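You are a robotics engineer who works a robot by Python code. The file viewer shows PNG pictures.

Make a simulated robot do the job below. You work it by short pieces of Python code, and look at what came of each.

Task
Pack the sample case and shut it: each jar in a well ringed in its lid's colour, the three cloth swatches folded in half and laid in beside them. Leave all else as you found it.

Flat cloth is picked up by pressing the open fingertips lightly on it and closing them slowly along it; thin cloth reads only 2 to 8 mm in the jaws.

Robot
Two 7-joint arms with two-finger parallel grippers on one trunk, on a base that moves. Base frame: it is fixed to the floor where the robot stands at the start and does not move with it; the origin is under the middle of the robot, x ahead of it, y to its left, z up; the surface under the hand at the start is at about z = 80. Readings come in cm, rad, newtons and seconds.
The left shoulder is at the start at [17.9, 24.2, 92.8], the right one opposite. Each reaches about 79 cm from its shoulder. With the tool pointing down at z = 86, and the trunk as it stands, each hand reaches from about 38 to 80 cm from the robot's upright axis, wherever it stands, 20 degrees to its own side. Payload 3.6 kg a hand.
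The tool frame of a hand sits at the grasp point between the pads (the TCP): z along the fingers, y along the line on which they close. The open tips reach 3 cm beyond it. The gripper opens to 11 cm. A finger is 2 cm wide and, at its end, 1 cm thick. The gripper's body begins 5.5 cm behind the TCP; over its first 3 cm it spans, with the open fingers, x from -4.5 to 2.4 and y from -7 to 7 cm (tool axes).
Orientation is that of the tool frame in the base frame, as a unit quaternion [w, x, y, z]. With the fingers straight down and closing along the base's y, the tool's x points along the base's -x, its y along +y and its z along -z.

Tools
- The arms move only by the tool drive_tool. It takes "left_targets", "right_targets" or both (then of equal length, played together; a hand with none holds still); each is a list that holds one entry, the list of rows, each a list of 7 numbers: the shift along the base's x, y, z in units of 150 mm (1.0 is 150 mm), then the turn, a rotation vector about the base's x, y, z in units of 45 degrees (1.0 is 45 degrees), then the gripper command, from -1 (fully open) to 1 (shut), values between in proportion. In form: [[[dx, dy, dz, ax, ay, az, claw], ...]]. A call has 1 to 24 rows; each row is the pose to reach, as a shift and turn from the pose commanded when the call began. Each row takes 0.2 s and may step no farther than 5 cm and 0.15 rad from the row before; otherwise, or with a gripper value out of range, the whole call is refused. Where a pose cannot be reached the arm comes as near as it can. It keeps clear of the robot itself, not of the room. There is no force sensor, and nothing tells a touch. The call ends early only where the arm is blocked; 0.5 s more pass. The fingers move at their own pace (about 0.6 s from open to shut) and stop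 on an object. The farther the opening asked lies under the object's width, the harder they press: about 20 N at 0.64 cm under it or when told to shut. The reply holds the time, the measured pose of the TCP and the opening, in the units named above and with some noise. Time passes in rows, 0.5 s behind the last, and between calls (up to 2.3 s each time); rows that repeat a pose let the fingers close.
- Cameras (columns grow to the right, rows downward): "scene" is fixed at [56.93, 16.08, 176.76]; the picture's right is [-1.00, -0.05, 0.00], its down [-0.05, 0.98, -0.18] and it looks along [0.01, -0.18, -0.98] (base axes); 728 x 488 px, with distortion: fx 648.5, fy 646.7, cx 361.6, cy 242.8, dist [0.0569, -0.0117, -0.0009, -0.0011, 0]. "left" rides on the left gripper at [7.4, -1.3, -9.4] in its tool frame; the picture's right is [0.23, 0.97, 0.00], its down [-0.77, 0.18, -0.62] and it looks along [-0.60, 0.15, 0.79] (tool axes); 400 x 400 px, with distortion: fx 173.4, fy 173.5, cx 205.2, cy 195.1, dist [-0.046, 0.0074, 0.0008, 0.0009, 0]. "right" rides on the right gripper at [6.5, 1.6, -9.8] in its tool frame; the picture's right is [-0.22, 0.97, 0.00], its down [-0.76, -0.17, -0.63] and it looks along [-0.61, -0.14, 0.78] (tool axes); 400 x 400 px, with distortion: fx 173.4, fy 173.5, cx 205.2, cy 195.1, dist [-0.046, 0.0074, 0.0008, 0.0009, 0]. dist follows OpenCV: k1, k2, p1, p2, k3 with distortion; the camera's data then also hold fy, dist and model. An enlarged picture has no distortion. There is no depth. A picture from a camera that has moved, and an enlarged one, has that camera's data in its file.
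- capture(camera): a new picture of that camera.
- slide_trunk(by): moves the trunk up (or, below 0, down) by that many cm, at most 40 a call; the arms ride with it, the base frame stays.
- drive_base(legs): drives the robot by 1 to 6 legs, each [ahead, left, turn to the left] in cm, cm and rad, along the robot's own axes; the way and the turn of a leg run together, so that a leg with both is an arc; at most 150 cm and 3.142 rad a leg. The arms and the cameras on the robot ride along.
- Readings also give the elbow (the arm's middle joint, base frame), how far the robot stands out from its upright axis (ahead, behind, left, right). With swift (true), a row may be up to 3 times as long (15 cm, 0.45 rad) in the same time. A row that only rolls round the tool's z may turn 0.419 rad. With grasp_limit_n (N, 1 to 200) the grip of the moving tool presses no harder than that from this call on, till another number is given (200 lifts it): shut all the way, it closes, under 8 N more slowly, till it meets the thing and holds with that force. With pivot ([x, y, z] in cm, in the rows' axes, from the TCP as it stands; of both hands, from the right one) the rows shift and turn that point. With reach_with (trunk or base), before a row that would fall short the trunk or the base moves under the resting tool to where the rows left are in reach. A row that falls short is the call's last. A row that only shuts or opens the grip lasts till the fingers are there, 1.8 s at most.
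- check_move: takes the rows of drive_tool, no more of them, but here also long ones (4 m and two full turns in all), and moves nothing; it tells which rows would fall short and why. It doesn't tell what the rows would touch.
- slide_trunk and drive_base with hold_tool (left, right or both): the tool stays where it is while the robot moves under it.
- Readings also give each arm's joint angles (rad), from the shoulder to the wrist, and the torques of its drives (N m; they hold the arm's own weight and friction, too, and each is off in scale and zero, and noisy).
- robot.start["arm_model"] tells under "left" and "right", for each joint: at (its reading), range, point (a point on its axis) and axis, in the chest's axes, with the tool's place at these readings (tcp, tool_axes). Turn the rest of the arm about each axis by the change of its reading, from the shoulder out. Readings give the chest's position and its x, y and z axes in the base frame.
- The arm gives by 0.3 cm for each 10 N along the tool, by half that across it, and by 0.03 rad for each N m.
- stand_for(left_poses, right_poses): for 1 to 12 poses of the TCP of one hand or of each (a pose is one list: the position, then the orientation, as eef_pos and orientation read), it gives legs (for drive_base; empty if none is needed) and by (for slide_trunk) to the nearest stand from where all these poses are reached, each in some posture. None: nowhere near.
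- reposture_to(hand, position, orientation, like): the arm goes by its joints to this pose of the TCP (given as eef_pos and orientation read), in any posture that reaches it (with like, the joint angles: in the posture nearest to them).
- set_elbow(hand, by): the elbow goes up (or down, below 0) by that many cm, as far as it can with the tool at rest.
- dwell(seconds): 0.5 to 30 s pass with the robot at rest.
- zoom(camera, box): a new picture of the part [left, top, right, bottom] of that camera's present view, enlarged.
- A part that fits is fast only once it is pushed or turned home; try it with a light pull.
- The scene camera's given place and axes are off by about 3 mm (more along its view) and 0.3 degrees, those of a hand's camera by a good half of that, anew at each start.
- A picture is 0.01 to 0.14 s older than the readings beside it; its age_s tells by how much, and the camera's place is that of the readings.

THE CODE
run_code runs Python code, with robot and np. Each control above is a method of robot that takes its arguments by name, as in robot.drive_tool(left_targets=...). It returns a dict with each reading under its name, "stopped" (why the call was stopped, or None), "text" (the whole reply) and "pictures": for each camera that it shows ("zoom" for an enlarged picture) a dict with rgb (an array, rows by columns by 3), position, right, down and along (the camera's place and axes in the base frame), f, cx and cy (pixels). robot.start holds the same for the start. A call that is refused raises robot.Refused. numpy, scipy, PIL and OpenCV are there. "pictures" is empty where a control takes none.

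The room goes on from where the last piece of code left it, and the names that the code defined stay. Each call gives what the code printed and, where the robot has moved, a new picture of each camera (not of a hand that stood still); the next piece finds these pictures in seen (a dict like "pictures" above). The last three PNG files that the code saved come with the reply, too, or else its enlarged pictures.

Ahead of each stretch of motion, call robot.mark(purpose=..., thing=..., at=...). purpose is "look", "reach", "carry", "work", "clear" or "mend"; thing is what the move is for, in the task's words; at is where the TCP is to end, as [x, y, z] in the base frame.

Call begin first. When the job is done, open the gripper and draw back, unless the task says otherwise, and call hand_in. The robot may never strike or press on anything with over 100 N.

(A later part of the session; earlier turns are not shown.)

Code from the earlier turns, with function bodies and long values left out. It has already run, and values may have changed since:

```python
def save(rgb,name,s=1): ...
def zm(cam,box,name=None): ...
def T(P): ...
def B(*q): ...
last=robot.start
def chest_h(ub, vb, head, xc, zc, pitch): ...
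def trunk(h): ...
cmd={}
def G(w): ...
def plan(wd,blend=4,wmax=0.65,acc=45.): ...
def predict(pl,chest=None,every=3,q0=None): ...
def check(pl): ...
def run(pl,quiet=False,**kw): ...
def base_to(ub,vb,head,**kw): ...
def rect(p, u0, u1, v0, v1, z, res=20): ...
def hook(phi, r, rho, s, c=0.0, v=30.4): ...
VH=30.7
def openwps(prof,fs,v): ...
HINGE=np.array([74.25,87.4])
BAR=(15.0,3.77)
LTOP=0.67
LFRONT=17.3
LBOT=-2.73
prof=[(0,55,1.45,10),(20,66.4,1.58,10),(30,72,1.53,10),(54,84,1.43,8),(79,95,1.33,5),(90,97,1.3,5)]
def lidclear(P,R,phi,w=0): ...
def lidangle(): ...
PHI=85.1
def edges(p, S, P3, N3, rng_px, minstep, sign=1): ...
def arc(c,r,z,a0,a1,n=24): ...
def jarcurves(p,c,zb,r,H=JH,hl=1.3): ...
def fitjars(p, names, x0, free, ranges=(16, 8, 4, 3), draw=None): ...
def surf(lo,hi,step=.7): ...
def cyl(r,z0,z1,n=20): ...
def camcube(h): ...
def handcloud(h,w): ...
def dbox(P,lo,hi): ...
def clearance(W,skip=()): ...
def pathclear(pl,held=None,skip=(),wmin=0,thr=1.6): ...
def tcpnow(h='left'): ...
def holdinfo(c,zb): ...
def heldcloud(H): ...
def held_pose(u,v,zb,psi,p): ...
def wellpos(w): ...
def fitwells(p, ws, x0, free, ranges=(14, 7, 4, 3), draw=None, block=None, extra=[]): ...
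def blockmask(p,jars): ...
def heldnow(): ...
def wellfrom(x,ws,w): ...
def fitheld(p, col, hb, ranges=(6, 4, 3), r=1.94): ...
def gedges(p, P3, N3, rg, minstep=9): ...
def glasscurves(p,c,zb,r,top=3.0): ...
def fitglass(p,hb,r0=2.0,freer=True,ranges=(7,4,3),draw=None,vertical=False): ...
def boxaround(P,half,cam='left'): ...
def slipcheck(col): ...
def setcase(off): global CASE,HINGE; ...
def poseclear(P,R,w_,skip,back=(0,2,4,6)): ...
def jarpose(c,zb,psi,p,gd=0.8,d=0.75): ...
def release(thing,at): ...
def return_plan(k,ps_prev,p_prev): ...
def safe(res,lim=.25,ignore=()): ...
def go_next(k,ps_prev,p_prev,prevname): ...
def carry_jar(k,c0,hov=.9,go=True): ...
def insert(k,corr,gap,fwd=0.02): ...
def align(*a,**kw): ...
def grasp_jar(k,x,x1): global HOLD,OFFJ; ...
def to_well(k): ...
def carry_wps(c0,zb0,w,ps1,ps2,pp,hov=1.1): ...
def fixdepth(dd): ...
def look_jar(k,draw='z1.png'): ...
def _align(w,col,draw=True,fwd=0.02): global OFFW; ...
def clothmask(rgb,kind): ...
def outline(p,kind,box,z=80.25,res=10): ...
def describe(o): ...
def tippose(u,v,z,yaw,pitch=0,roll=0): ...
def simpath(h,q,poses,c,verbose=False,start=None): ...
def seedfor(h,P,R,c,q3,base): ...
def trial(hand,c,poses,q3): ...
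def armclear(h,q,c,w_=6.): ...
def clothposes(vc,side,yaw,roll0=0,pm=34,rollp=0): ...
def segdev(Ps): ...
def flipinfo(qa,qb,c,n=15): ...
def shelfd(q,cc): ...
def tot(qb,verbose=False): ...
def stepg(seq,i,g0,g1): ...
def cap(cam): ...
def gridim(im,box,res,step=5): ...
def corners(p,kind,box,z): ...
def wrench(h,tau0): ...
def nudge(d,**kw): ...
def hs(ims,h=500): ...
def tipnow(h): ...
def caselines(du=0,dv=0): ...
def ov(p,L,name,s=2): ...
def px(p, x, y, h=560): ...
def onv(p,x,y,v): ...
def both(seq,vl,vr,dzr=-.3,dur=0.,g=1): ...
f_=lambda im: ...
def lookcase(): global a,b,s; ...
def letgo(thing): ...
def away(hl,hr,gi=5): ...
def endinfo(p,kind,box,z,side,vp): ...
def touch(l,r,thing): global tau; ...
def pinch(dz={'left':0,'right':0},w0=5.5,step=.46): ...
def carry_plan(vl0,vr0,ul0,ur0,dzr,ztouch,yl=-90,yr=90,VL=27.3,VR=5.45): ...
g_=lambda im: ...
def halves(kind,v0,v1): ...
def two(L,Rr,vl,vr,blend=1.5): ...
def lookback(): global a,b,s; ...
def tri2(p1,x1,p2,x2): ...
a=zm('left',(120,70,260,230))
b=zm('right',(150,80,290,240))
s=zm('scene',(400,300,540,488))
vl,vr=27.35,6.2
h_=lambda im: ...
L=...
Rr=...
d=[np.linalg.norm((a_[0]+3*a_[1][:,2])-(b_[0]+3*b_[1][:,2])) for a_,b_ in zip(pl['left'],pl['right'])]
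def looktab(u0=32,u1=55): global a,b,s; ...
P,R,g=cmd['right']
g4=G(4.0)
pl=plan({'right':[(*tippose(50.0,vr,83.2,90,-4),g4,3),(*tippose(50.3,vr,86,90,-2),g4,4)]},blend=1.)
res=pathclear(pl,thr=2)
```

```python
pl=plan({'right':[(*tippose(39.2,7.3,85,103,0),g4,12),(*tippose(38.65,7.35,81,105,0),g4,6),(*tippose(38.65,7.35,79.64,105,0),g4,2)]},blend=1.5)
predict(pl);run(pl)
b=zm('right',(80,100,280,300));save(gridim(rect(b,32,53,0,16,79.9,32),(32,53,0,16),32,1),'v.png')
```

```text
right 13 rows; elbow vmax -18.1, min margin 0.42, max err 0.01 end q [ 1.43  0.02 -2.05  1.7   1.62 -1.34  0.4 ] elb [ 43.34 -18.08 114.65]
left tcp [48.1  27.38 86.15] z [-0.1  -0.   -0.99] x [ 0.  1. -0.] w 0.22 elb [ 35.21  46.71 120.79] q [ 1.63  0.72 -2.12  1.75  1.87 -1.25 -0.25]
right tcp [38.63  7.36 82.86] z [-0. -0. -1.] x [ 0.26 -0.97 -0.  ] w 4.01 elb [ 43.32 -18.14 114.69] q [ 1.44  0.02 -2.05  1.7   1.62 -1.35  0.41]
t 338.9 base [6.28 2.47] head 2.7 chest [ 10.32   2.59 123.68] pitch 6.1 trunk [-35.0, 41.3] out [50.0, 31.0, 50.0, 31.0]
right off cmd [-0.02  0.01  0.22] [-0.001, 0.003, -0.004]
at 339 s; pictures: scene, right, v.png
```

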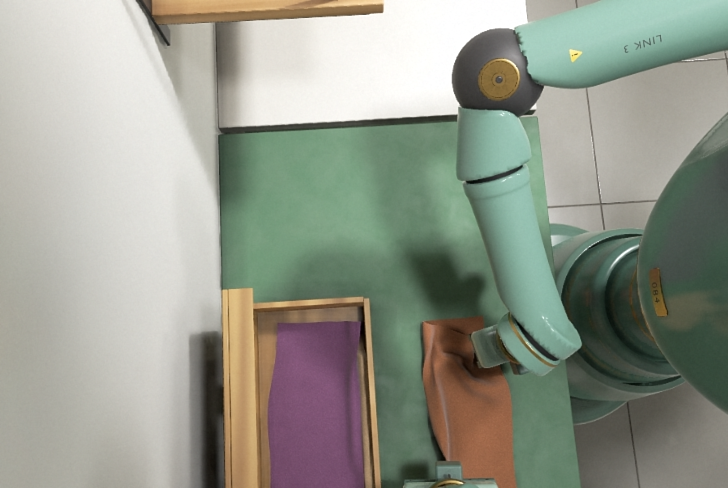

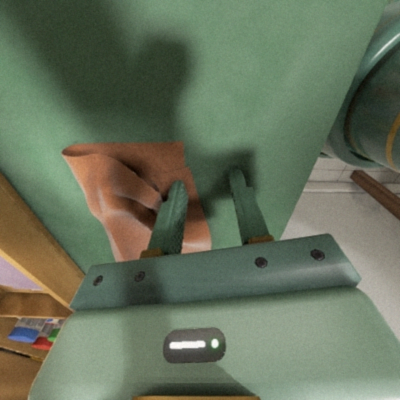

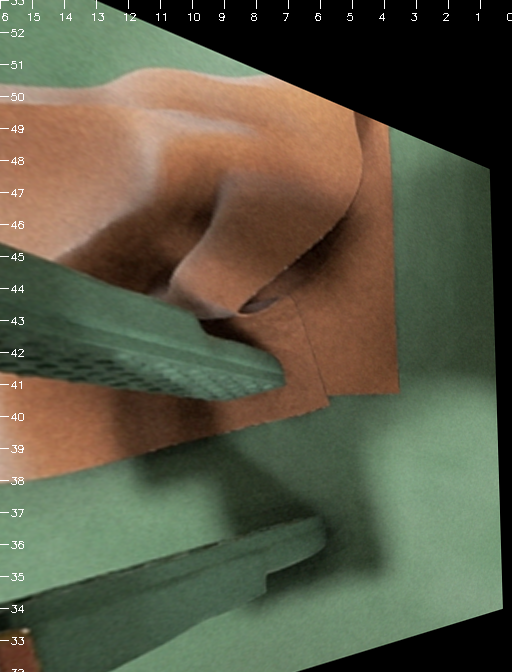

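```python
pl=plan({'right':[(*tippose(34.4,5.9,79.6,92,0),g4,3)]});predict(pl);run(pl)
b=zm('right',(30,90,260,320));s=zm('scene',(400,295,560,488))
save(np.hstack([gridim(rect(s,32,54,0,28,80.4,24),(32,54,0,28),24),gridim(rect(b,32,54,0,16,79.9,24),(32,54,0,16),24,1)]),'v.png')
```

```text
right 8 rows; elbow vmax -18.2, min margin 0.43, max err 0.01 end q [ 1.43  0.03 -2.1   1.85  1.54 -1.36  0.8 ] elb [ 43.26 -18.51 114.41]
left tcp [48.12 27.4  86.11] z [-0.1  -0.   -0.99] x [ 0.  1. -0.] w 0.22 elb [ 35.21  46.71 120.79] q [ 1.63  0.72 -2.12  1.75  1.87 -1.25 -0.25]
right tcp [34.58  5.95 82.8 ] z [ 0.01 -0.   -1.  ] x [ 0.04 -1.    0.  ] w 4.1 elb [ 43.35 -18.46 114.58] q [ 1.44  0.03 -2.09  1.85  1.54 -1.36  0.81]
t 340.8 base [6.28 2.47] head 2.7 chest [ 10.37   2.62 123.67] pitch 6.1 trunk [-35.0, 41.3] out [50.0, 31.0, 50.0, 31.0]
right off cmd [0.18 0.05 0.2 ] [0.0, -0.006, 0.001]
at 341 s; pictures: scene, right, v.png
```

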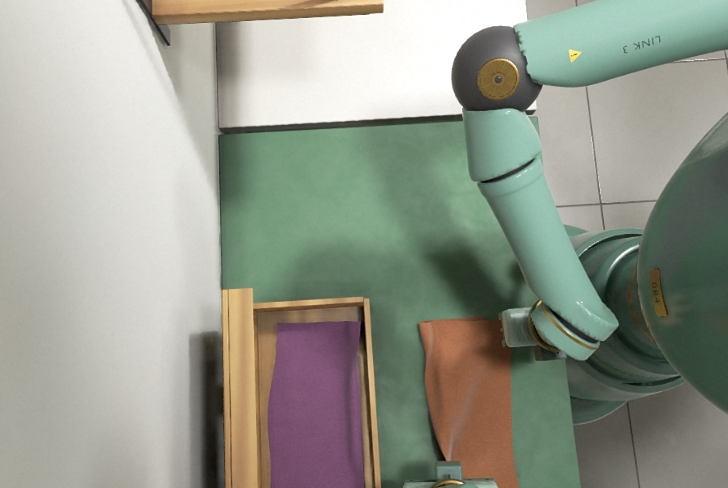

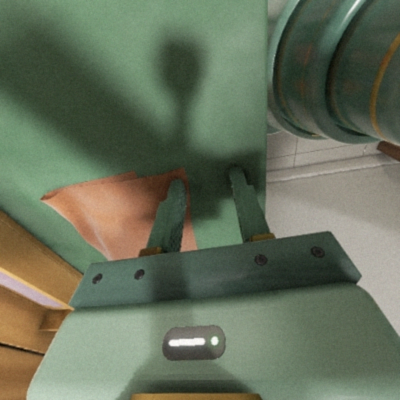

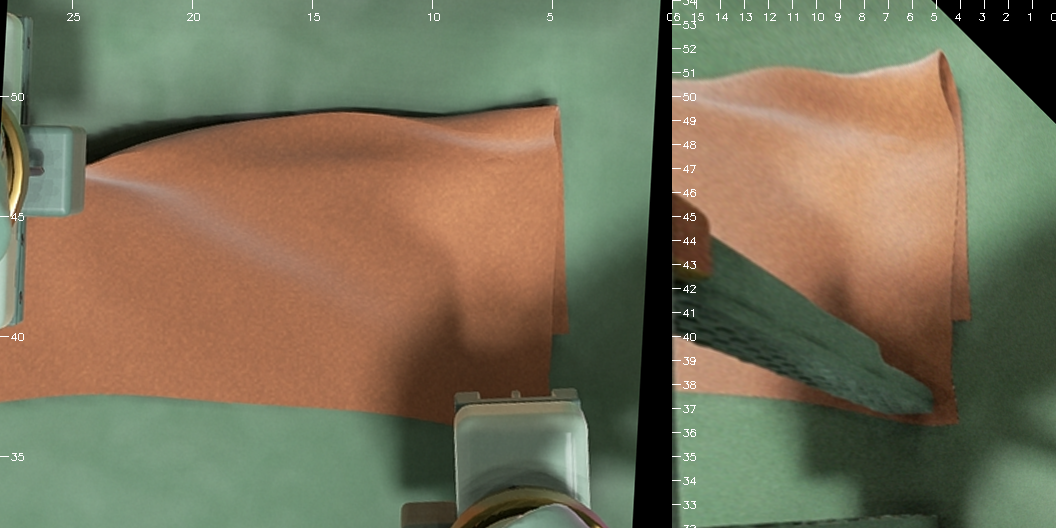

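```python
v_=6.3
pl=plan({'right':[(*tippose(34.7,5.95,82.3,92,0),g4,5),(*tippose(48.8,v_,83,90.5,0),g4,14),(*tippose(49.6,v_,81,90,0),g4,6),(*tippose(49.6,v_,79.64,90,0),g4,2)]},blend=1.)
pl['right']=stepg(pl['right'],4,g4,G(7.0));res=pathclear(pl,thr=2);safe(res,.6,ignore=[('r.fin','table')]);run(pl)
seq=[(*tippose(46.1+3.0*t+(7-2.5*t)/2,v_-.3*t,79.64,90,0),G(7-2.5*t)) for t in np.linspace(0,1,7)[1:]]
run({'right':seq})
b=zm('right',(150,100,350,300));save(gridim(rect(b,34,56,0,14,79.9,30),(34,56,0,14),30,1),'v.png')
```

```text
near: r.fin-table -0.4@13, r.fin-front 1.9@12
left tcp [48.11 27.38 86.14] z [-0.1  -0.   -0.99] x [ 0.  1. -0.] w 0.22 elb [ 35.21  46.71 120.79] q [ 1.63  0.72 -2.12  1.75  1.87 -1.25 -0.25]
right tcp [49.65  6.27 82.82] z [-0.  0. -1.] x [ 0. -1. -0.] w 7.01 elb [ 43.31 -19.04 114.4 ] q [ 1.42  0.06 -1.95  1.35  1.76 -1.35  0.24]
t 343.9 base [6.28 2.47] head 2.7 chest [ 10.34   2.6  123.68] pitch 6.1 trunk [-35.0, 41.3] out [50.0, 31.0, 50.0, 31.0]
right off cmd [ 0.05 -0.03  0.18] [-0.0, 0.003, 0.0]
left tcp [48.1  27.39 86.13] z [-0.1  -0.   -0.99] x [ 0.  1. -0.] w 0.22 elb [ 35.21  46.71 120.79] q [ 1.63  0.72 -2.12  1.75  1.87 -1.25 -0.25]
right tcp [51.3   5.99 82.8 ] z [-0. -0. -1.] x [-0. -1.  0.] w 4.51 elb [ 43.25 -18.83 114.23] q [ 1.41  0.05 -1.93  1.28  1.79 -1.36  0.18]
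t 345.3 base [6.28 2.47] head 2.7 chest [ 10.34   2.61 123.67] pitch 6.1 trunk [-35.0, 41.3] out [50.0, 31.0, 50.0, 30.0]
right off cmd [-0.05 -0.01  0.16] [-0.003, 0.003, -0.003]
at 345 s; pictures: scene, right, v.png
```

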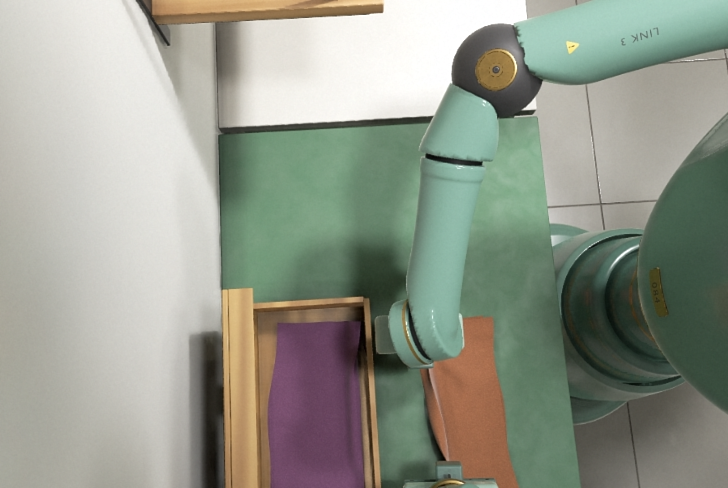

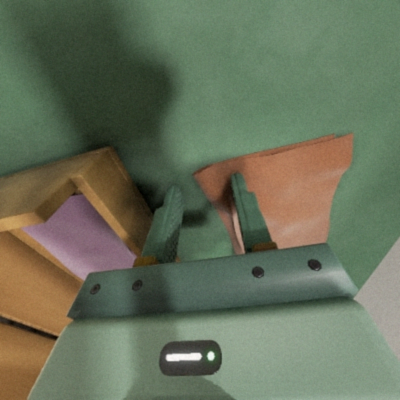

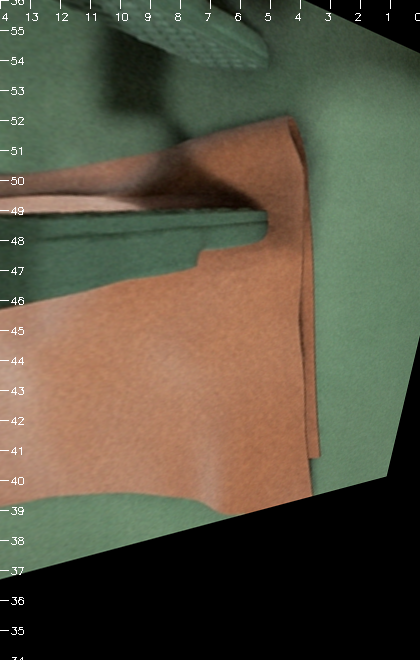

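```python
b=zm('right',(170,90,380,300));s=zm('scene',(400,295,560,488))
save(np.hstack([gridim(rect(s,34,54,0,28,80.4,26),(34,54,0,28),26,1),gridim(rect(b,34,54,0,14,79.8,26),(34,54,0,14),26,1)]),'v.png')
```

```text
at 345 s; pictures: v.png
```

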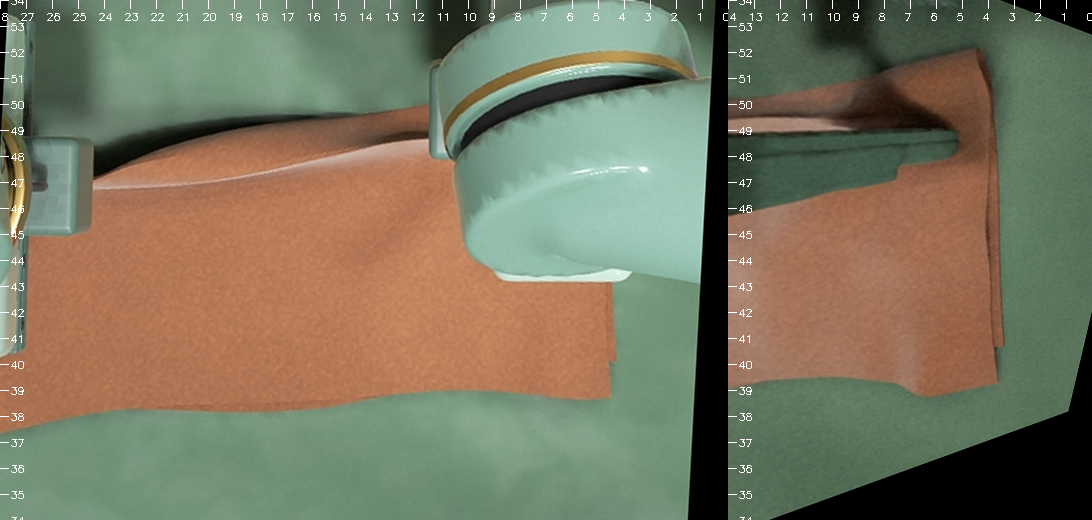

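```python
seq=[(*tippose(51.35-.68*t,6.0,79.66+.03*t,90,0),G(w_)) for t,w_ in zip(np.linspace(0,1,10)[1:],[4.0,3.5,3.0,2.5,2.0,1.5,1.0,.55,0])]
run({'right':seq})
b=zm('right',(160,100,350,290));s=zm('scene',(400,295,560,488))
save(f_(b['rgb']),'u.png',2)
save(np.hstack([gridim(rect(s,34,54,0,28,80.4,26),(34,54,0,28),26,1),gridim(rect(b,34,54,0,14,79.8,26),(34,54,0,14),26,1)]),'v.png')
```

```text
left tcp [48.12 27.4  86.11] z [-0.1  -0.   -0.99] x [ 0.  1. -0.] w 0.22 elb [ 35.21  46.71 120.79] q [ 1.63  0.72 -2.12  1.75  1.87 -1.25 -0.25]
right tcp [50.75  6.03 82.83] z [-0.  0. -1.] x [ 0. -1. -0.] w 0.65 elb [ 43.29 -19.15 114.29] q [ 1.41  0.06 -1.94  1.32  1.77 -1.35  0.2 ]
t 353.5 base [6.28 2.47] head 2.7 chest [ 10.37   2.61 123.67] pitch 6.1 trunk [-35.0, 41.3] out [50.0, 31.0, 50.0, 31.0]
right off cmd [0.08 0.03 0.14] [0.001, 0.001, 0.0]
at 354 s; pictures: scene, right, u.png, v.png
```

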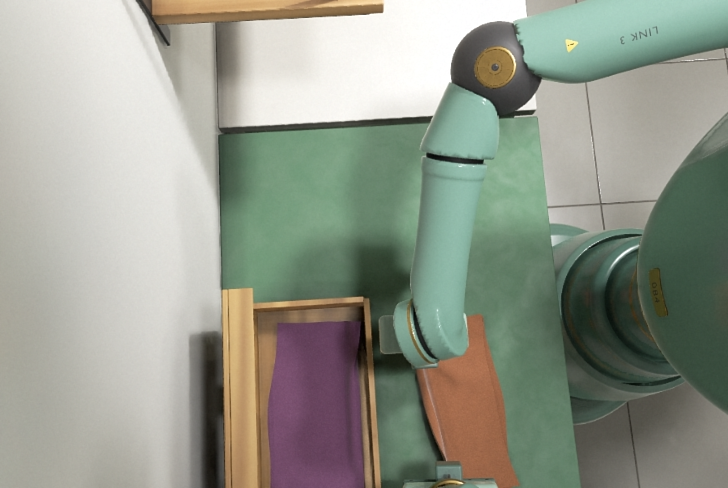

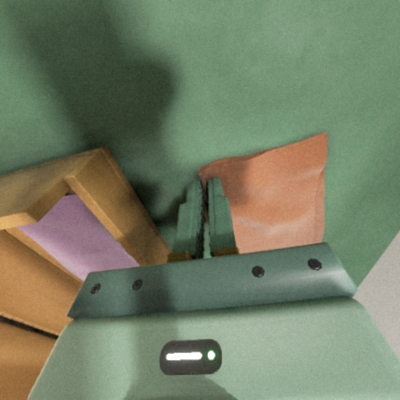

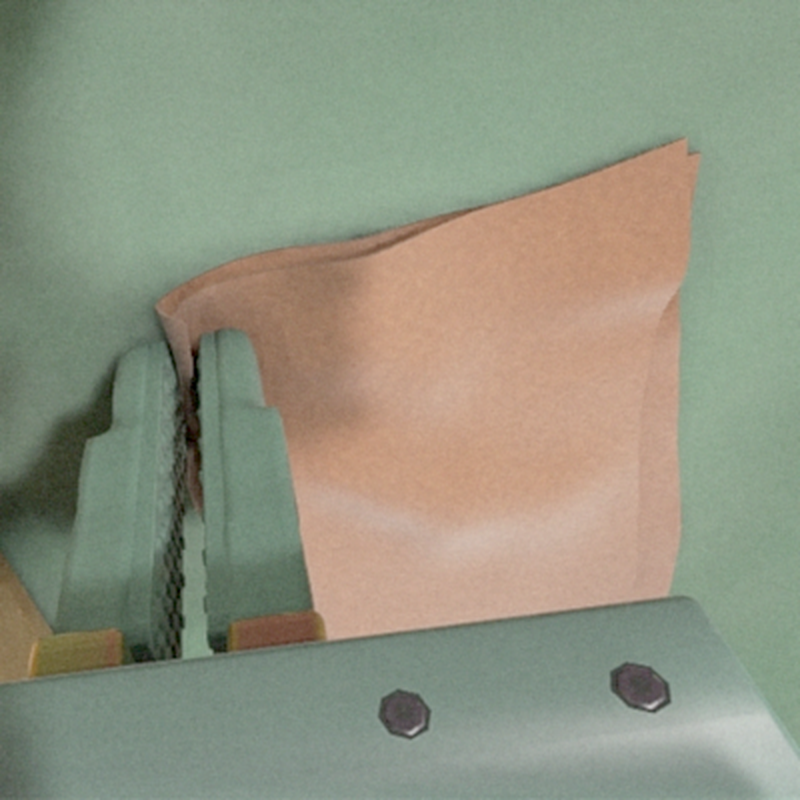

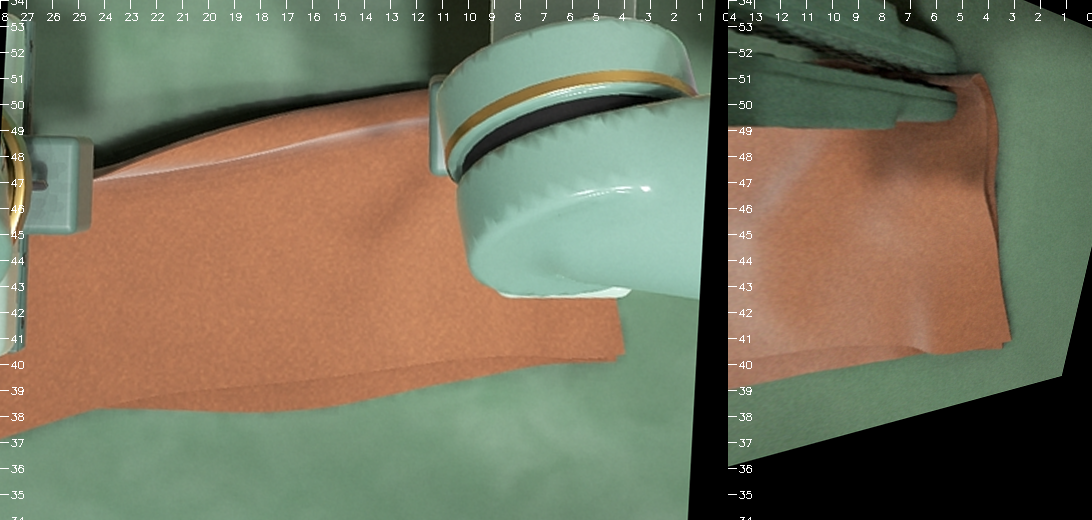

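```python
robot.mark(purpose='carry',thing='red-brown cloth swatch, folded, into the case',at=[float(x) for x in tippose(61.7,6,84.4,90,20)[0]])
pl=plan({'left':[(*tippose(47.8,27.35,84.2,-90,-4),1,3)],'right':[(*tippose(49.9,6.05,83,90,0),1,3)]});run(pl)
b=zm('right',(150,100,330,280));save(f_(b['rgb']),'u.png',2)
```

```text
left tcp [48.02 27.43 87.11] z [-0.07 -0.   -1.  ] x [ 0.  1. -0.] w 0.22 elb [ 34.76  47.25 121.38] q [ 1.66  0.74 -2.12  1.79  1.83 -1.25 -0.21]
right tcp [49.88  5.99 86.05] z [-0.  0. -1.] x [ 0. -1. -0.] w 0.22 elb [ 43.91 -20.03 116.4 ] q [ 1.48  0.09 -1.93  1.43  1.81 -1.4   0.28]
t 355.0 base [6.28 2.47] head 2.7 chest [ 10.37   2.59 123.67] pitch 6.1 trunk [-35.0, 41.3] out [50.0, 31.0, 51.0, 31.0]
left off cmd [ 0.01  0.08 -0.08] [-0.005, 0.004, -0.002]
right off cmd [-0.02 -0.06  0.05] [0.001, 0.001, 0.0]
at 355 s; pictures: scene, right, left, u.png
```

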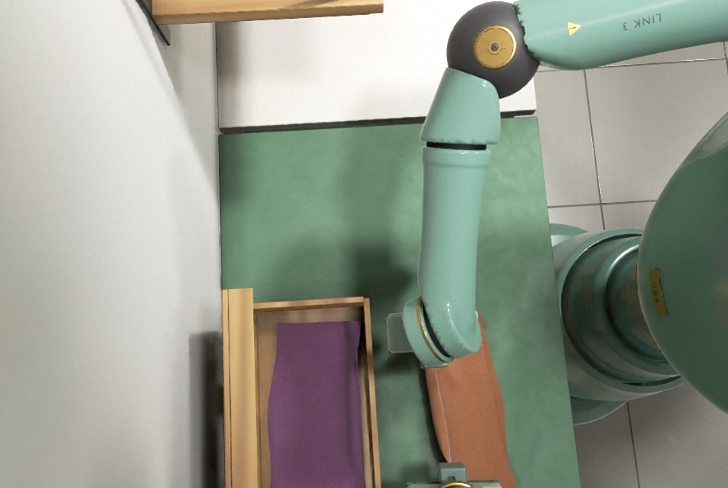

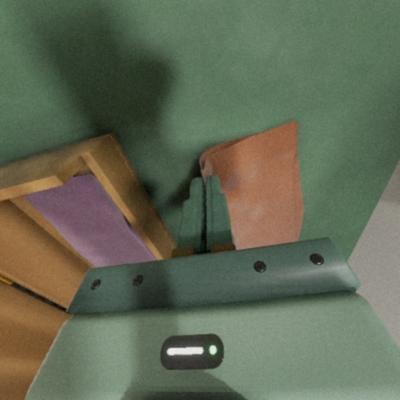

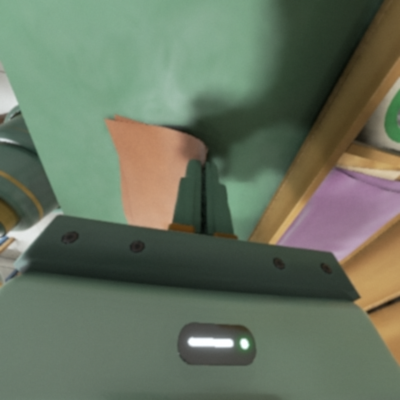

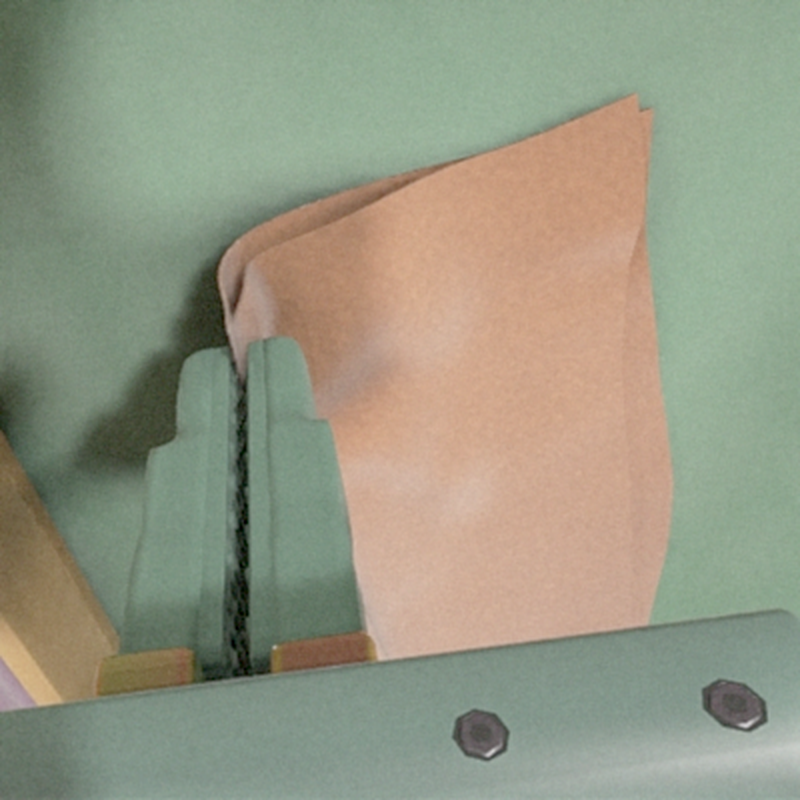

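```python
vl,vr=27.3,5.8
L=[(48,93,3,9),(50,98,14,12),(56,98.4,26,13),(65.5,97.6,41,13),(70.6,94.3,47,8),(70.5,92.7,47,5),(69.4,91.0,45,4)]
Rr=[(u+.2,z-.6,p,sp) for u,z,p,sp in L]
pl=two(L,Rr,vl,vr,2.);predict(pl);res=pathclear(pl,thr=2.2);safe(res,1.)
run(pl);lookback()
```

```text
left 22 rows; elbow vmax 50.7, min margin 0.39, max err 0.02 end q [ 1.58  0.68 -1.98  1.6   0.8  -0.92  0.14] elb [ 35.83  45.73 119.75]
right 22 rows; elbow vmax -18.1, min margin 0.43, max err 0.01 end q [ 1.58  0.03 -2.03  1.26  1.06 -1.24  0.52] elb [ 44.3  -18.14 119.  ]
near: r.body-lid 2.0@17, l.body-lid 2.1@17
left tcp [67.25 27.36 93.05] z [ 0.7   0.   -0.71] x [0. 1. 0.] w 0.19 elb [ 35.73  45.85 119.6 ] q [ 1.57  0.69 -1.97  1.61  0.81 -0.92  0.13]
right tcp [67.49  5.78 92.52] z [ 0.71 -0.   -0.71] x [-0. -1.  0.] w 0.22 elb [ 44.34 -18.05 119.3 ] q [ 1.59  0.02 -2.05  1.27  1.07 -1.24  0.53]
t 359.9 base [6.28 2.47] head 2.7 chest [ 10.39   2.61 123.65] pitch 6.1 trunk [-35.0, 41.3] out [65.0, 31.0, 49.0, 31.0]
left off cmd [-0.03  0.06 -0.07] [0.002, 0.003, -0.001]
right off cmd [ 0.01 -0.02 -0.  ] [-0.001, 0.0, -0.001]
at 360 s; pictures: scene, right, left, u.png, v.png
```

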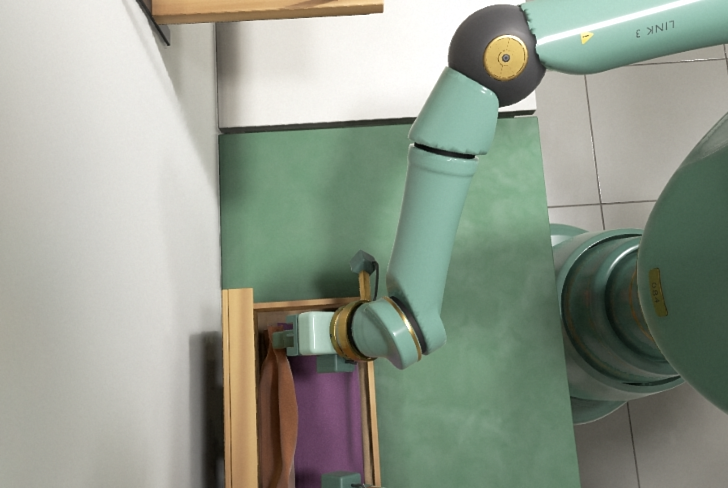

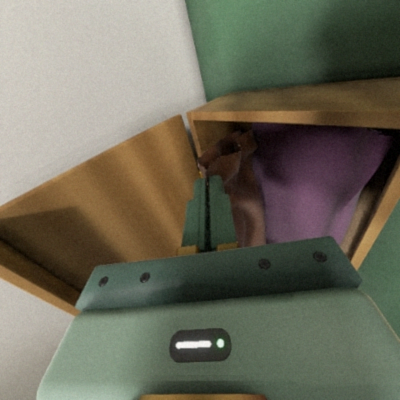

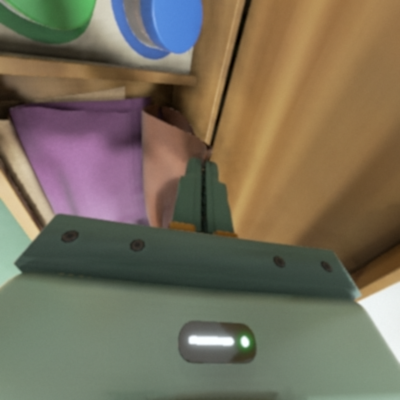

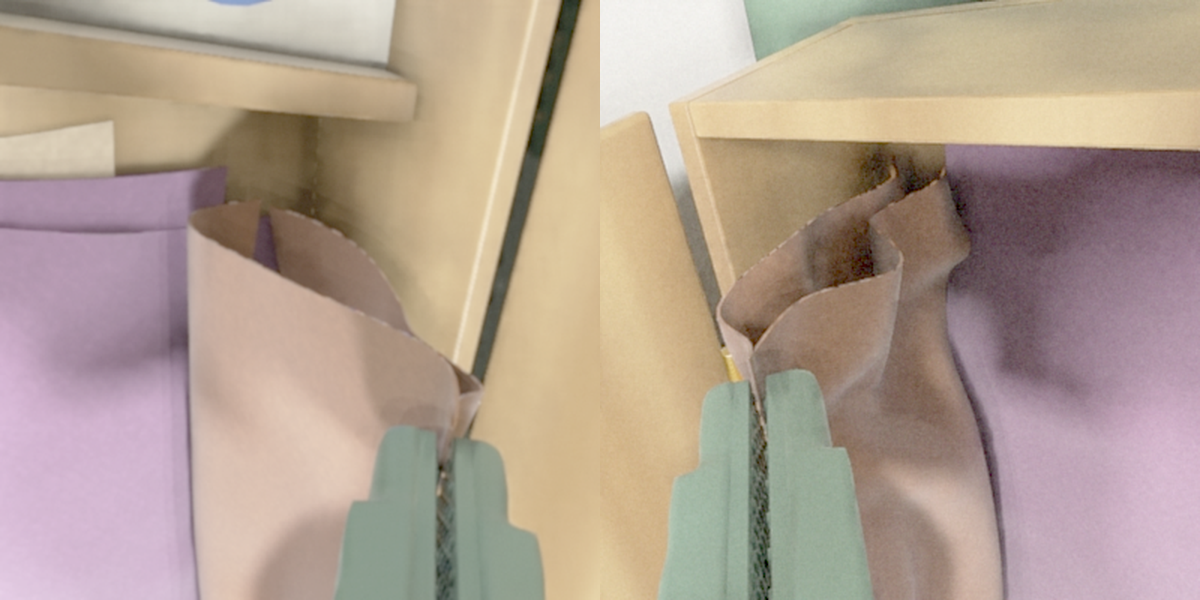

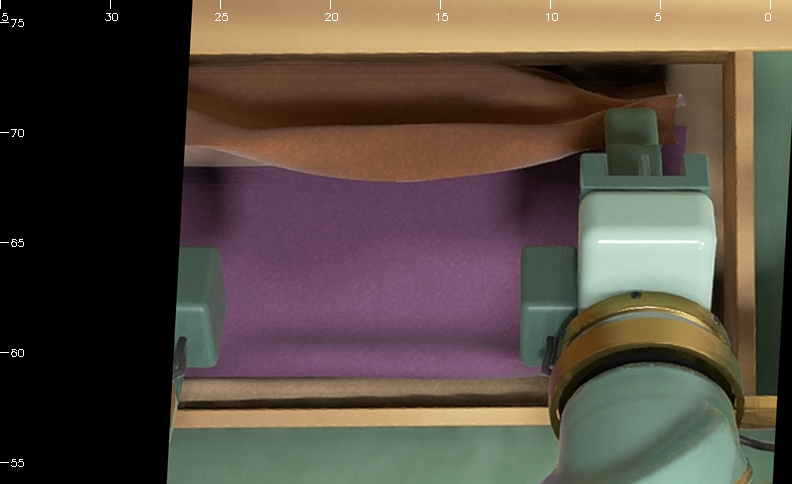

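```python
L=[(67.2,90.3,40,5),(64.6,87.6,31,5),(62.7,85.6,24,5),(61.7,84.7,20,4)];Rr=[(u+.2,z-.6,p,sp) for u,z,p,sp in L]
pl=two(L,Rr,vl,vr);res=pathclear(pl,thr=1.6,wmin=1.2);safe(res,.5)
run(pl);lookcase()
```

```text
near: r.fin-front 1.6@9
left tcp [60.64 27.36 87.5 ] z [ 0.34 -0.   -0.94] x [-0.  1. -0.] w 0.19 elb [ 36.71  44.72 120.59] q [ 1.63  0.64 -2.09  1.57  1.42 -0.97 -0.19]
right tcp [60.86  5.72 86.94] z [ 0.34  0.   -0.94] x [-0. -1. -0.] w 0.22 elb [ 44.09 -18.34 117.3 ] q [ 1.52  0.04 -1.98  1.23  1.51 -1.24  0.24]
t 362.5 base [6.28 2.47] head 2.7 chest [ 10.37   2.61 123.58] pitch 6.2 trunk [-35.0, 41.3] out [59.0, 31.0, 48.0, 30.0]
left off cmd [-0.03  0.06 -0.02] [-0.0, 0.003, 0.0]
right off cmd [-0.01 -0.08  0.02] [0.002, 0.002, -0.005]
at 362 s; pictures: scene, right, left, u.png, v.png
```

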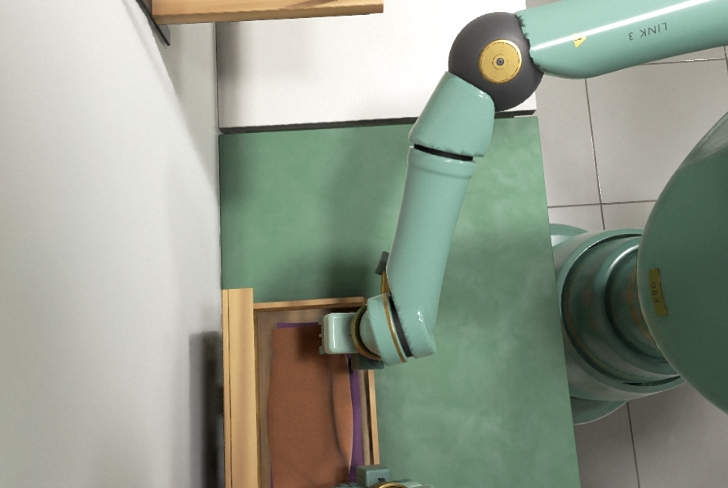

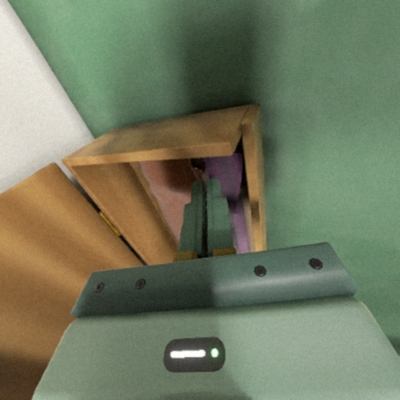

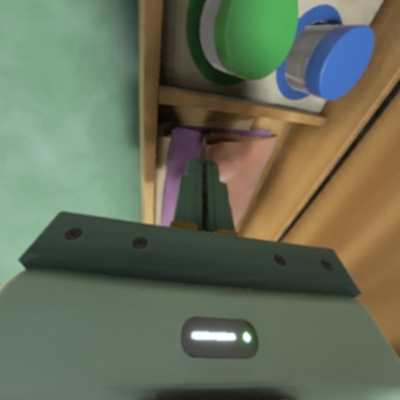

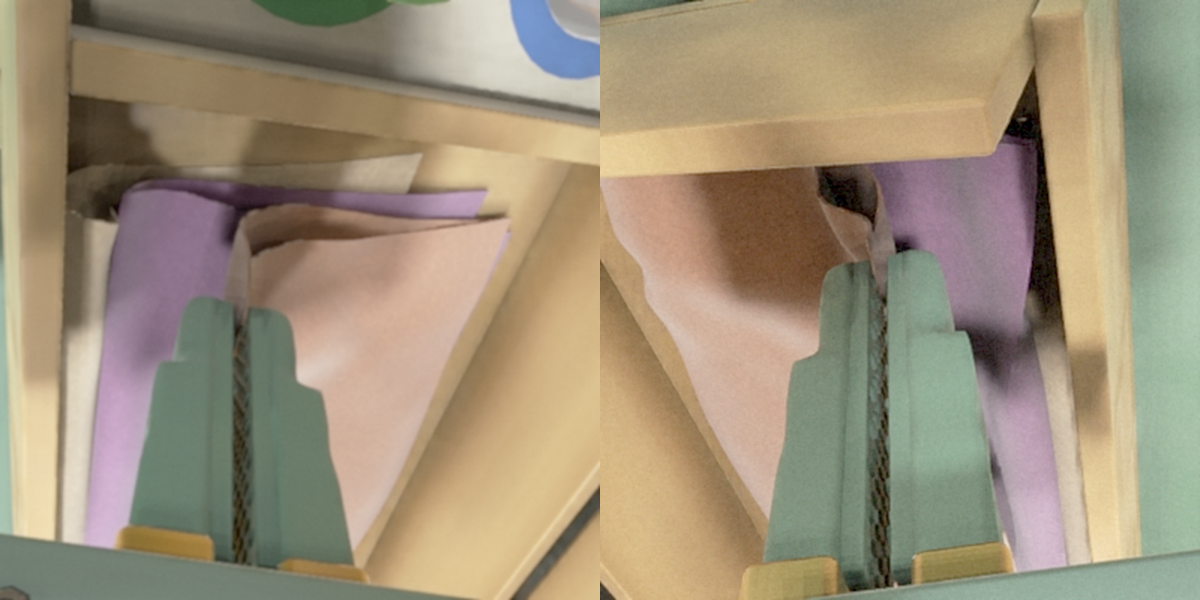

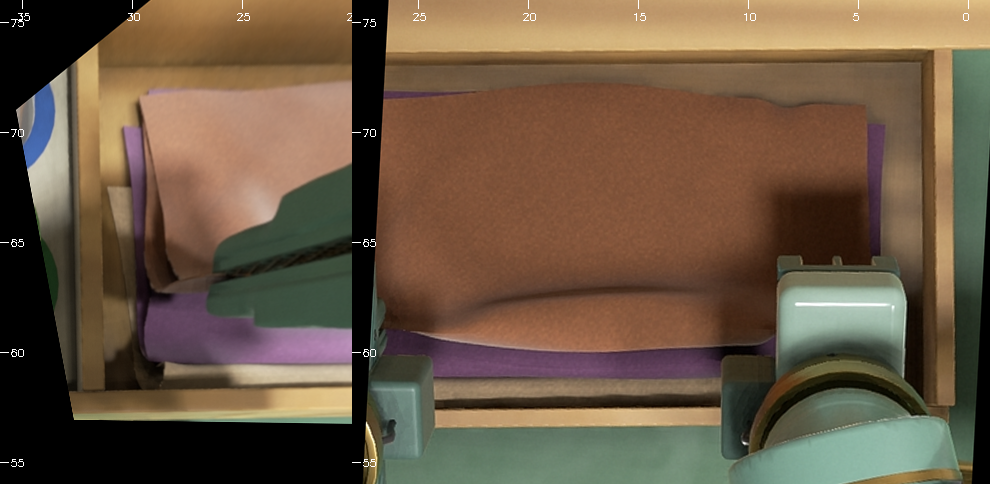

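```python
robot.mark(purpose='clear',thing='red-brown cloth swatch, now in the case',at=[float(x) for x in cmd['right'][0]-4*cmd['right'][1][:,2]])
run({h:[(cmd[h][0]+B(.85,0,.3)*t,cmd[h][1],G(.3+2.3*t)) for t in (.5,1)] for h in ('left','right')},quiet=True)
pl=plan({h:[(cmd[h][0]-4.2*cmd[h][1][:,2],cmd[h][1],G(2.6),4)] for h in ('left','right')})
res=pathclear(pl,thr=1.6);safe(res,.5);run(pl)
a=zm('left',(130,80,310,260));b=zm('right',(120,110,290,280));s=zm('scene',(220,290,400,488))
save(hs([f_(a['rgb']),f_(b['rgb'])],600),'u.png')
save(np.hstack([gridim(rect(a,54,76,20,36,82,22),(54,76,20,36),22),gridim(rect(s,54,76,-1,28,82.3,22),(54,76,-1,28),22)]),'v.png')
```

```text
near: 
left tcp [60.04 27.36 91.77] z [ 0.34 -0.   -0.94] x [ 0.  1. -0.] w 2.59 elb [ 36.02  45.92 123.41] q [ 1.74  0.69 -2.1   1.68  1.48 -1.04 -0.16]
right tcp [60.26  5.76 91.19] z [ 0.34  0.   -0.94] x [-0.   -1.   -0.01] w 2.62 elb [ 44.58 -19.5  120.08] q [ 1.61  0.07 -1.95  1.34  1.58 -1.32  0.29]
t 364.9 base [6.28 2.47] head 2.7 chest [ 10.36   2.63 123.62] pitch 6.2 trunk [-35.0, 41.3] out [58.0, 31.0, 50.0, 31.0]
left off cmd [-0.05  0.06  0.  ] [-0.001, -0.001, -0.001]
right off cmd [-0.02 -0.04  0.02] [0.005, 0.005, -0.004]
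at 365 s; pictures: scene, right, left, u.png, v.png
```

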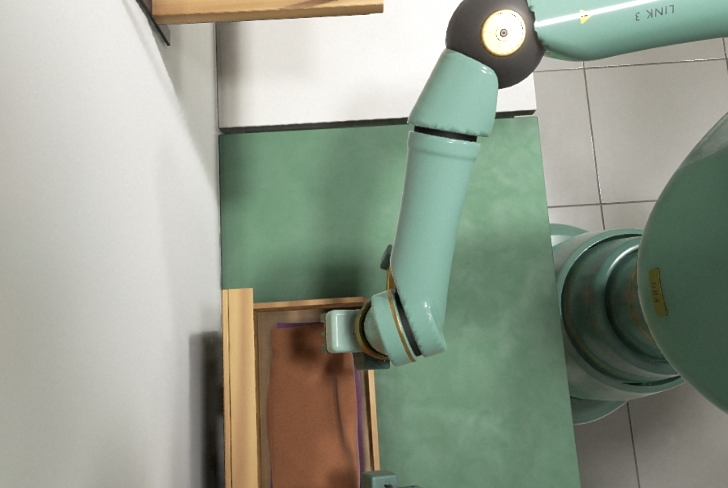

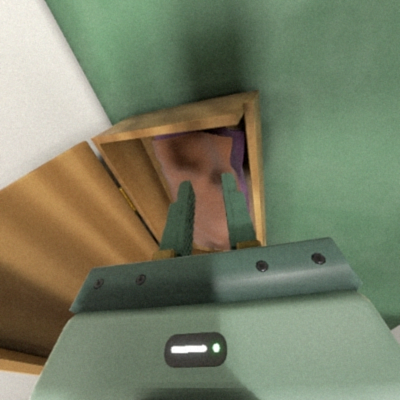

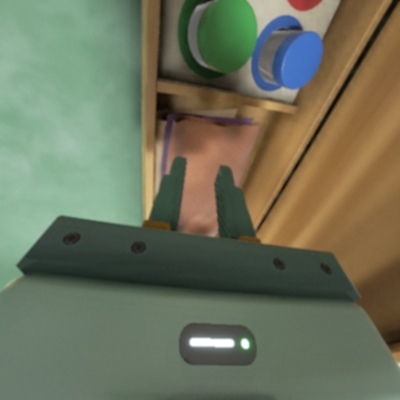

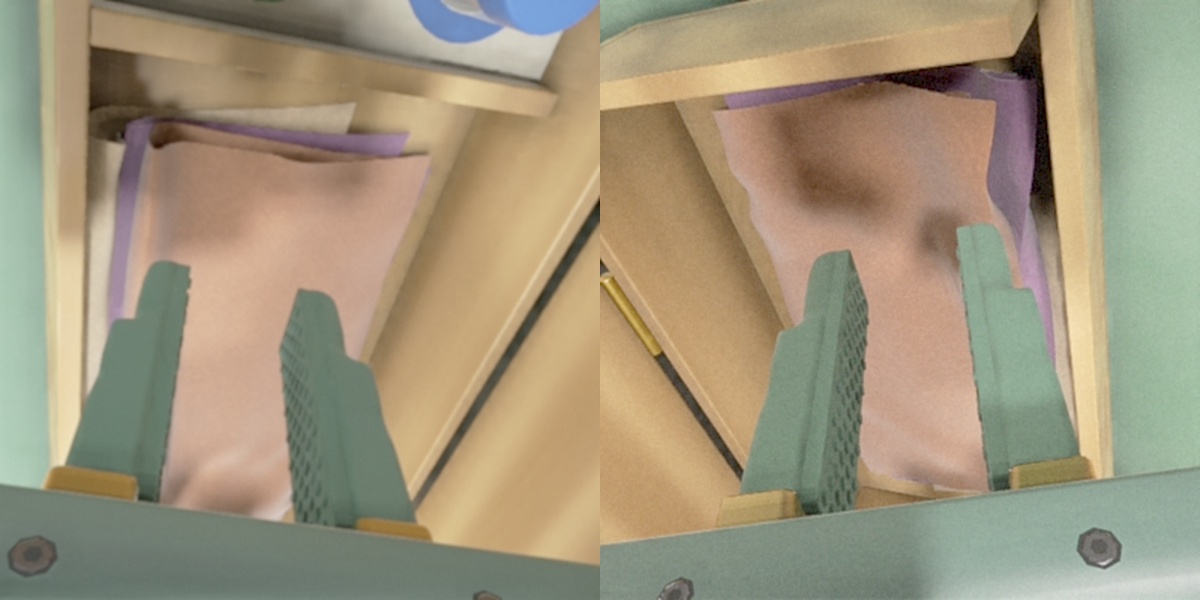

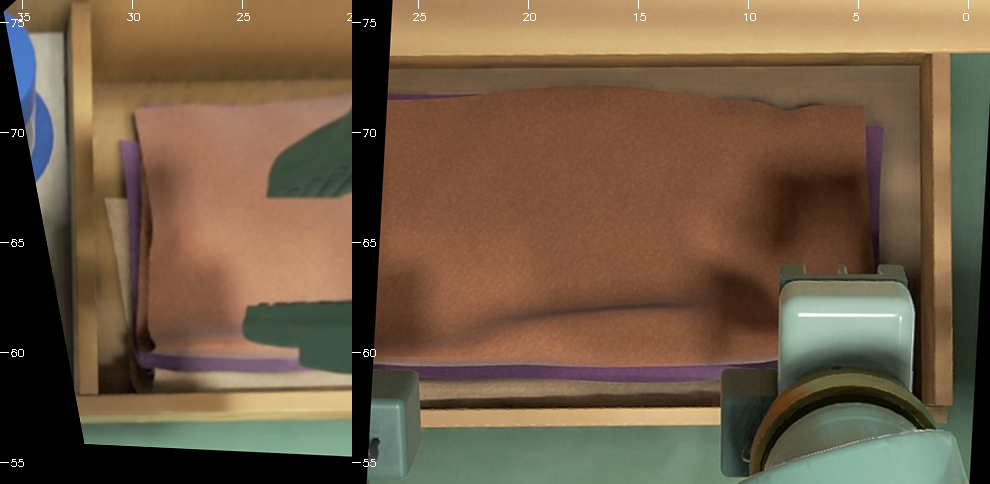

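```python
print(HINGE,BAR,LTOP,LFRONT,LBOT,VH,PHI,prof)
print(lidangle())
```

```text
[74.25 87.4 ] (15.0, 3.77) 0.67 17.3 -2.73 30.7 85.1 [(0, 55, 1.45, 10), (20, 66.4, 1.58, 10), (30, 72, 1.53, 10), (54, 84, 1.43, 8), (79, 95, 1.33, 5), (90, 97, 1.3, 5)]
84.93
at 365 s; pictures: 974_zoom.png
```

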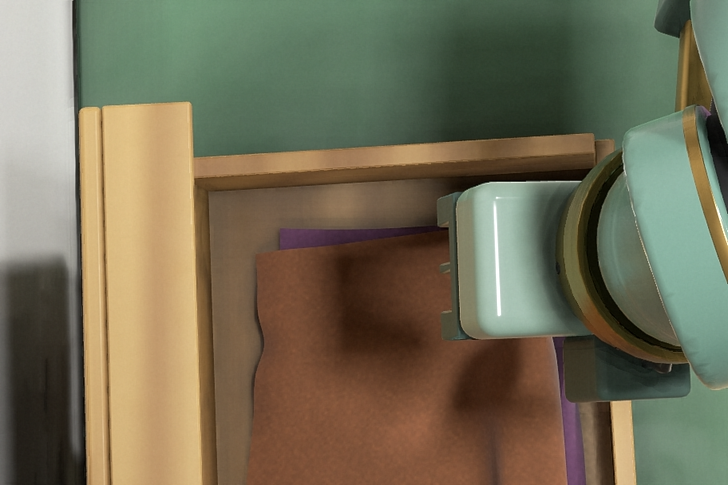

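```python
PH0=85.0
def hk(phi,r,rho,s,c_=0.): return hook(phi,r,rho,s,c_,VH)
ins=[hk(PH0,92.7,5,s_,.3) for s_ in (-4.8,-2.,1.3)]
for P,R in ins: print(T(P+3*R[:,2]),lidclear(P,R,PH0))
arc_=[(P,R) for f,P,R in openwps(prof,np.arange(80,-1,-10),VH)]
appr=[tippose(60,29,100,-45,15),tippose(67,30.5,109.5,-8,12)]
q0=np.array(last['left_joint angles'])
for st in ((6.28,2.47,2.7),(6.9,2.5,-2),(6.9,2.5,-6),(6.9,2.5,-10)):
    cc=chest_h(*st,*trunk(30))
    q,s1=simpath('left',q0,appr+ins+arc_,cc,st[2] in(2.7,-6),start=tcpnow('left'));print(st,s1)
```

```text
[ 74.26  30.7  107.26] {'fin': (2.35, 75.3, 107.0), 'body': (10.16, 77.4, 114.7), 'cam': (13.49, 66.8, 117.0)}
[ 74.64  30.7  104.48] {'fin': (0.19, 75.6, 104.3), 'body': (7.37, 77.8, 111.9), 'cam': (10.71, 67.2, 114.2)}
[ 75.08  30.7  101.21] {'fin': (0.14, 76.1, 101.0), 'body': (4.07, 78.2, 108.6), 'cam': (7.45, 67.6, 110.9)}
    l 0 [ 2.    0.75 -2.09  1.72  1.9  -1.27  0.49] [ 33.65  47.39 129.79]
    l 1 [ 2.1   0.55 -2.09  1.24  2.33 -1.49  0.83] [ 36.12  42.28 133.67]
    l 2 [ 1.83  0.1  -2.09  0.27  2.54 -1.75  0.64] [ 41.9   28.93 126.84]
    l 3 [ 1.8   0.11 -2.16  0.32  2.56 -1.67  0.63] [ 41.96  29.46 125.8 ]
    l 4 [ 1.76  0.11 -2.19  0.32  2.53 -1.56  0.59] [ 42.04  29.38 124.2 ]
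    l 5 [ 1.9   0.27 -2.28  0.78  2.38 -1.27  0.72] [ 40.78  34.63 128.33]
    l 6 [ 2.05  0.38 -2.41  1.18  2.15 -1.01  0.93] [ 38.77  37.95 132.27]
    l 7 [ 2.16  0.41 -2.53  1.45  1.88 -0.83  1.19] [ 37.32  39.16 134.8 ]
    l 8 [ 2.17  0.48 -2.53  1.65  1.51 -0.83  1.54] [ 36.31  41.1  134.85]
    l 9 [ 2.15  0.54 -2.53  1.81  1.21 -0.91  1.86] [ 35.81  42.61 133.93]
    l 10 [ 2.09  0.58 -2.52  1.92  0.97 -1.04  2.12] [ 35.76  43.82 131.99]
    l 11 [ 2.    0.62 -2.52  1.98  0.79 -1.16  2.31] [ 35.87  44.71 129.49]
    l 12 [ 1.89  0.63 -2.51  2.    0.64 -1.29  2.46] [ 36.06  45.19 126.58]
    l 13 [ 1.76  0.63 -2.5   1.98  0.51 -1.4   2.59] [ 36.26  45.18 123.38]
(6.28, 2.47, 2.7) m 0.03 j(3, 8) ev 47 d 60 q6 0.8
(6.9, 2.5, -2) m 0.04 j(3, 10) ev 49 d 59 q6 1.0
    l 0 [ 2.06  1.02 -2.14  1.91  1.84 -1.34  0.59] [ 35.2   49.35 128.92]
    l 1 [ 2.2   0.84 -2.14  1.49  2.25 -1.53  0.96] [ 37.64  45.25 133.46]
    l 2 [ 2.    0.53 -2.13  0.9   2.39 -1.63  0.88] [ 43.54  36.65 131.  ]
    l 3 [ 1.95  0.52 -2.13  0.88  2.36 -1.57  0.86] [ 43.98  36.41 129.56]
    l 4 [ 1.88  0.51 -2.13  0.84  2.32 -1.5   0.82] [ 44.49  35.88 127.72]
    l 5 [ 1.97  0.63 -2.2   1.15  2.12 -1.29  0.95] [ 42.62  39.56 129.61]
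    l 6 [ 2.07  0.73 -2.29  1.44  1.89 -1.15  1.15] [ 40.55  42.44 131.28]
    l 7 [ 2.14  0.79 -2.37  1.67  1.64 -1.08  1.39] [ 38.95  44.31 132.1 ]
    l 8 [ 2.17  0.84 -2.44  1.85  1.39 -1.08  1.64] [ 37.86  45.67 132.05]
    l 9 [ 2.15  0.88 -2.47  1.99  1.15 -1.13  1.89] [ 37.28  46.7  131.08]
    l 10 [ 2.08  0.91 -2.49  2.09  0.94 -1.24  2.11] [ 37.21  47.34 129.36]
    l 11 [ 1.98  0.93 -2.49  2.14  0.76 -1.33  2.29] [ 37.31  47.72 127.17]
    l 12 [ 1.86  0.93 -2.49  2.15  0.6  -1.43  2.45] [ 37.65  47.65 124.72]
    l 13 [ 1.72  0.91 -2.48  2.12  0.47 -1.53  2.6 ] [ 38.15  47.11 122.02]
(6.9, 2.5, -6) m 0.07 j(3, 11) ev 49 d 57 q6 1.1
(6.9, 2.5, -10) m 0.10 j(3, 12) ev 50 d 56 q6 1.1
at 365 s; pictures: none, as the robot has not moved
```

```python
g=G(2.6)
w={'left':[(*tippose(59,30,95,-72,17),g,16),(*tippose(56.5,36,104,-25,14),g,16)],'right':[(*tippose(54,3.5,92,90,14),g,16),(*tippose(43.5,-6,93,90,2),g,16)]}
pl=plan(w,blend=3);pl['left']=stepg(pl['left'],3,g,1.);pl['right']=stepg(pl['right'],4,g,-1.)
predict(pl);res=pathclear(pl,thr=3);safe(res,1.)
robot.mark(purpose='reach',thing="the case lid's handle",at=[float(x) for x in ins[-1][0]])
run(pl,quiet=True)
s_final=zm('scene',(220,290,400,488));save(gridim(rect(s_final,54,76,-1,28,82.3,26),(54,76,-1,28),26),'v.png')
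base_to(6.9,2.5,-6)
```

```text
left 11 rows; elbow vmax 52.2, min margin 0.41, max err 0.01 end q [ 2.17  0.97 -2.15  1.83  2.01 -1.37  0.71] elb [ 27.88  52.17 131.17]
right 11 rows; elbow vmax -19.8, min margin 0.38, max err 0.01 end q [ 1.8   0.51 -2.    2.13  1.83 -1.42  0.52] elb [ 42.52 -32.87 125.75]
near: r.fin-rside 2.4@1
left tcp [ 60.96  28.1  106.87] z [ 0.24 -0.03 -0.97] x [-0.8   0.56 -0.22] w 0.0 elb [ 35.89  48.33 131.2 ] q [ 2.16  0.98 -2.15  1.84  2.   -1.38  0.72]
right tcp [ 42.24 -11.58  96.09] z [ 0.03 -0.01 -1.  ] x [-0.15 -0.99  0.  ] w 10.99 elb [ 37.37 -37.92 126.11] q [ 1.81  0.5  -2.01  2.14  1.83 -1.42  0.53]
t 368.6 base [6.85 2.31] head -6.2 chest [ 10.92   2.07 123.71] pitch 6.1 trunk [-35.0, 41.3] out [54.0, 31.0, 56.0, 44.0]
at 369 s; pictures: scene, right, left, v.png
```

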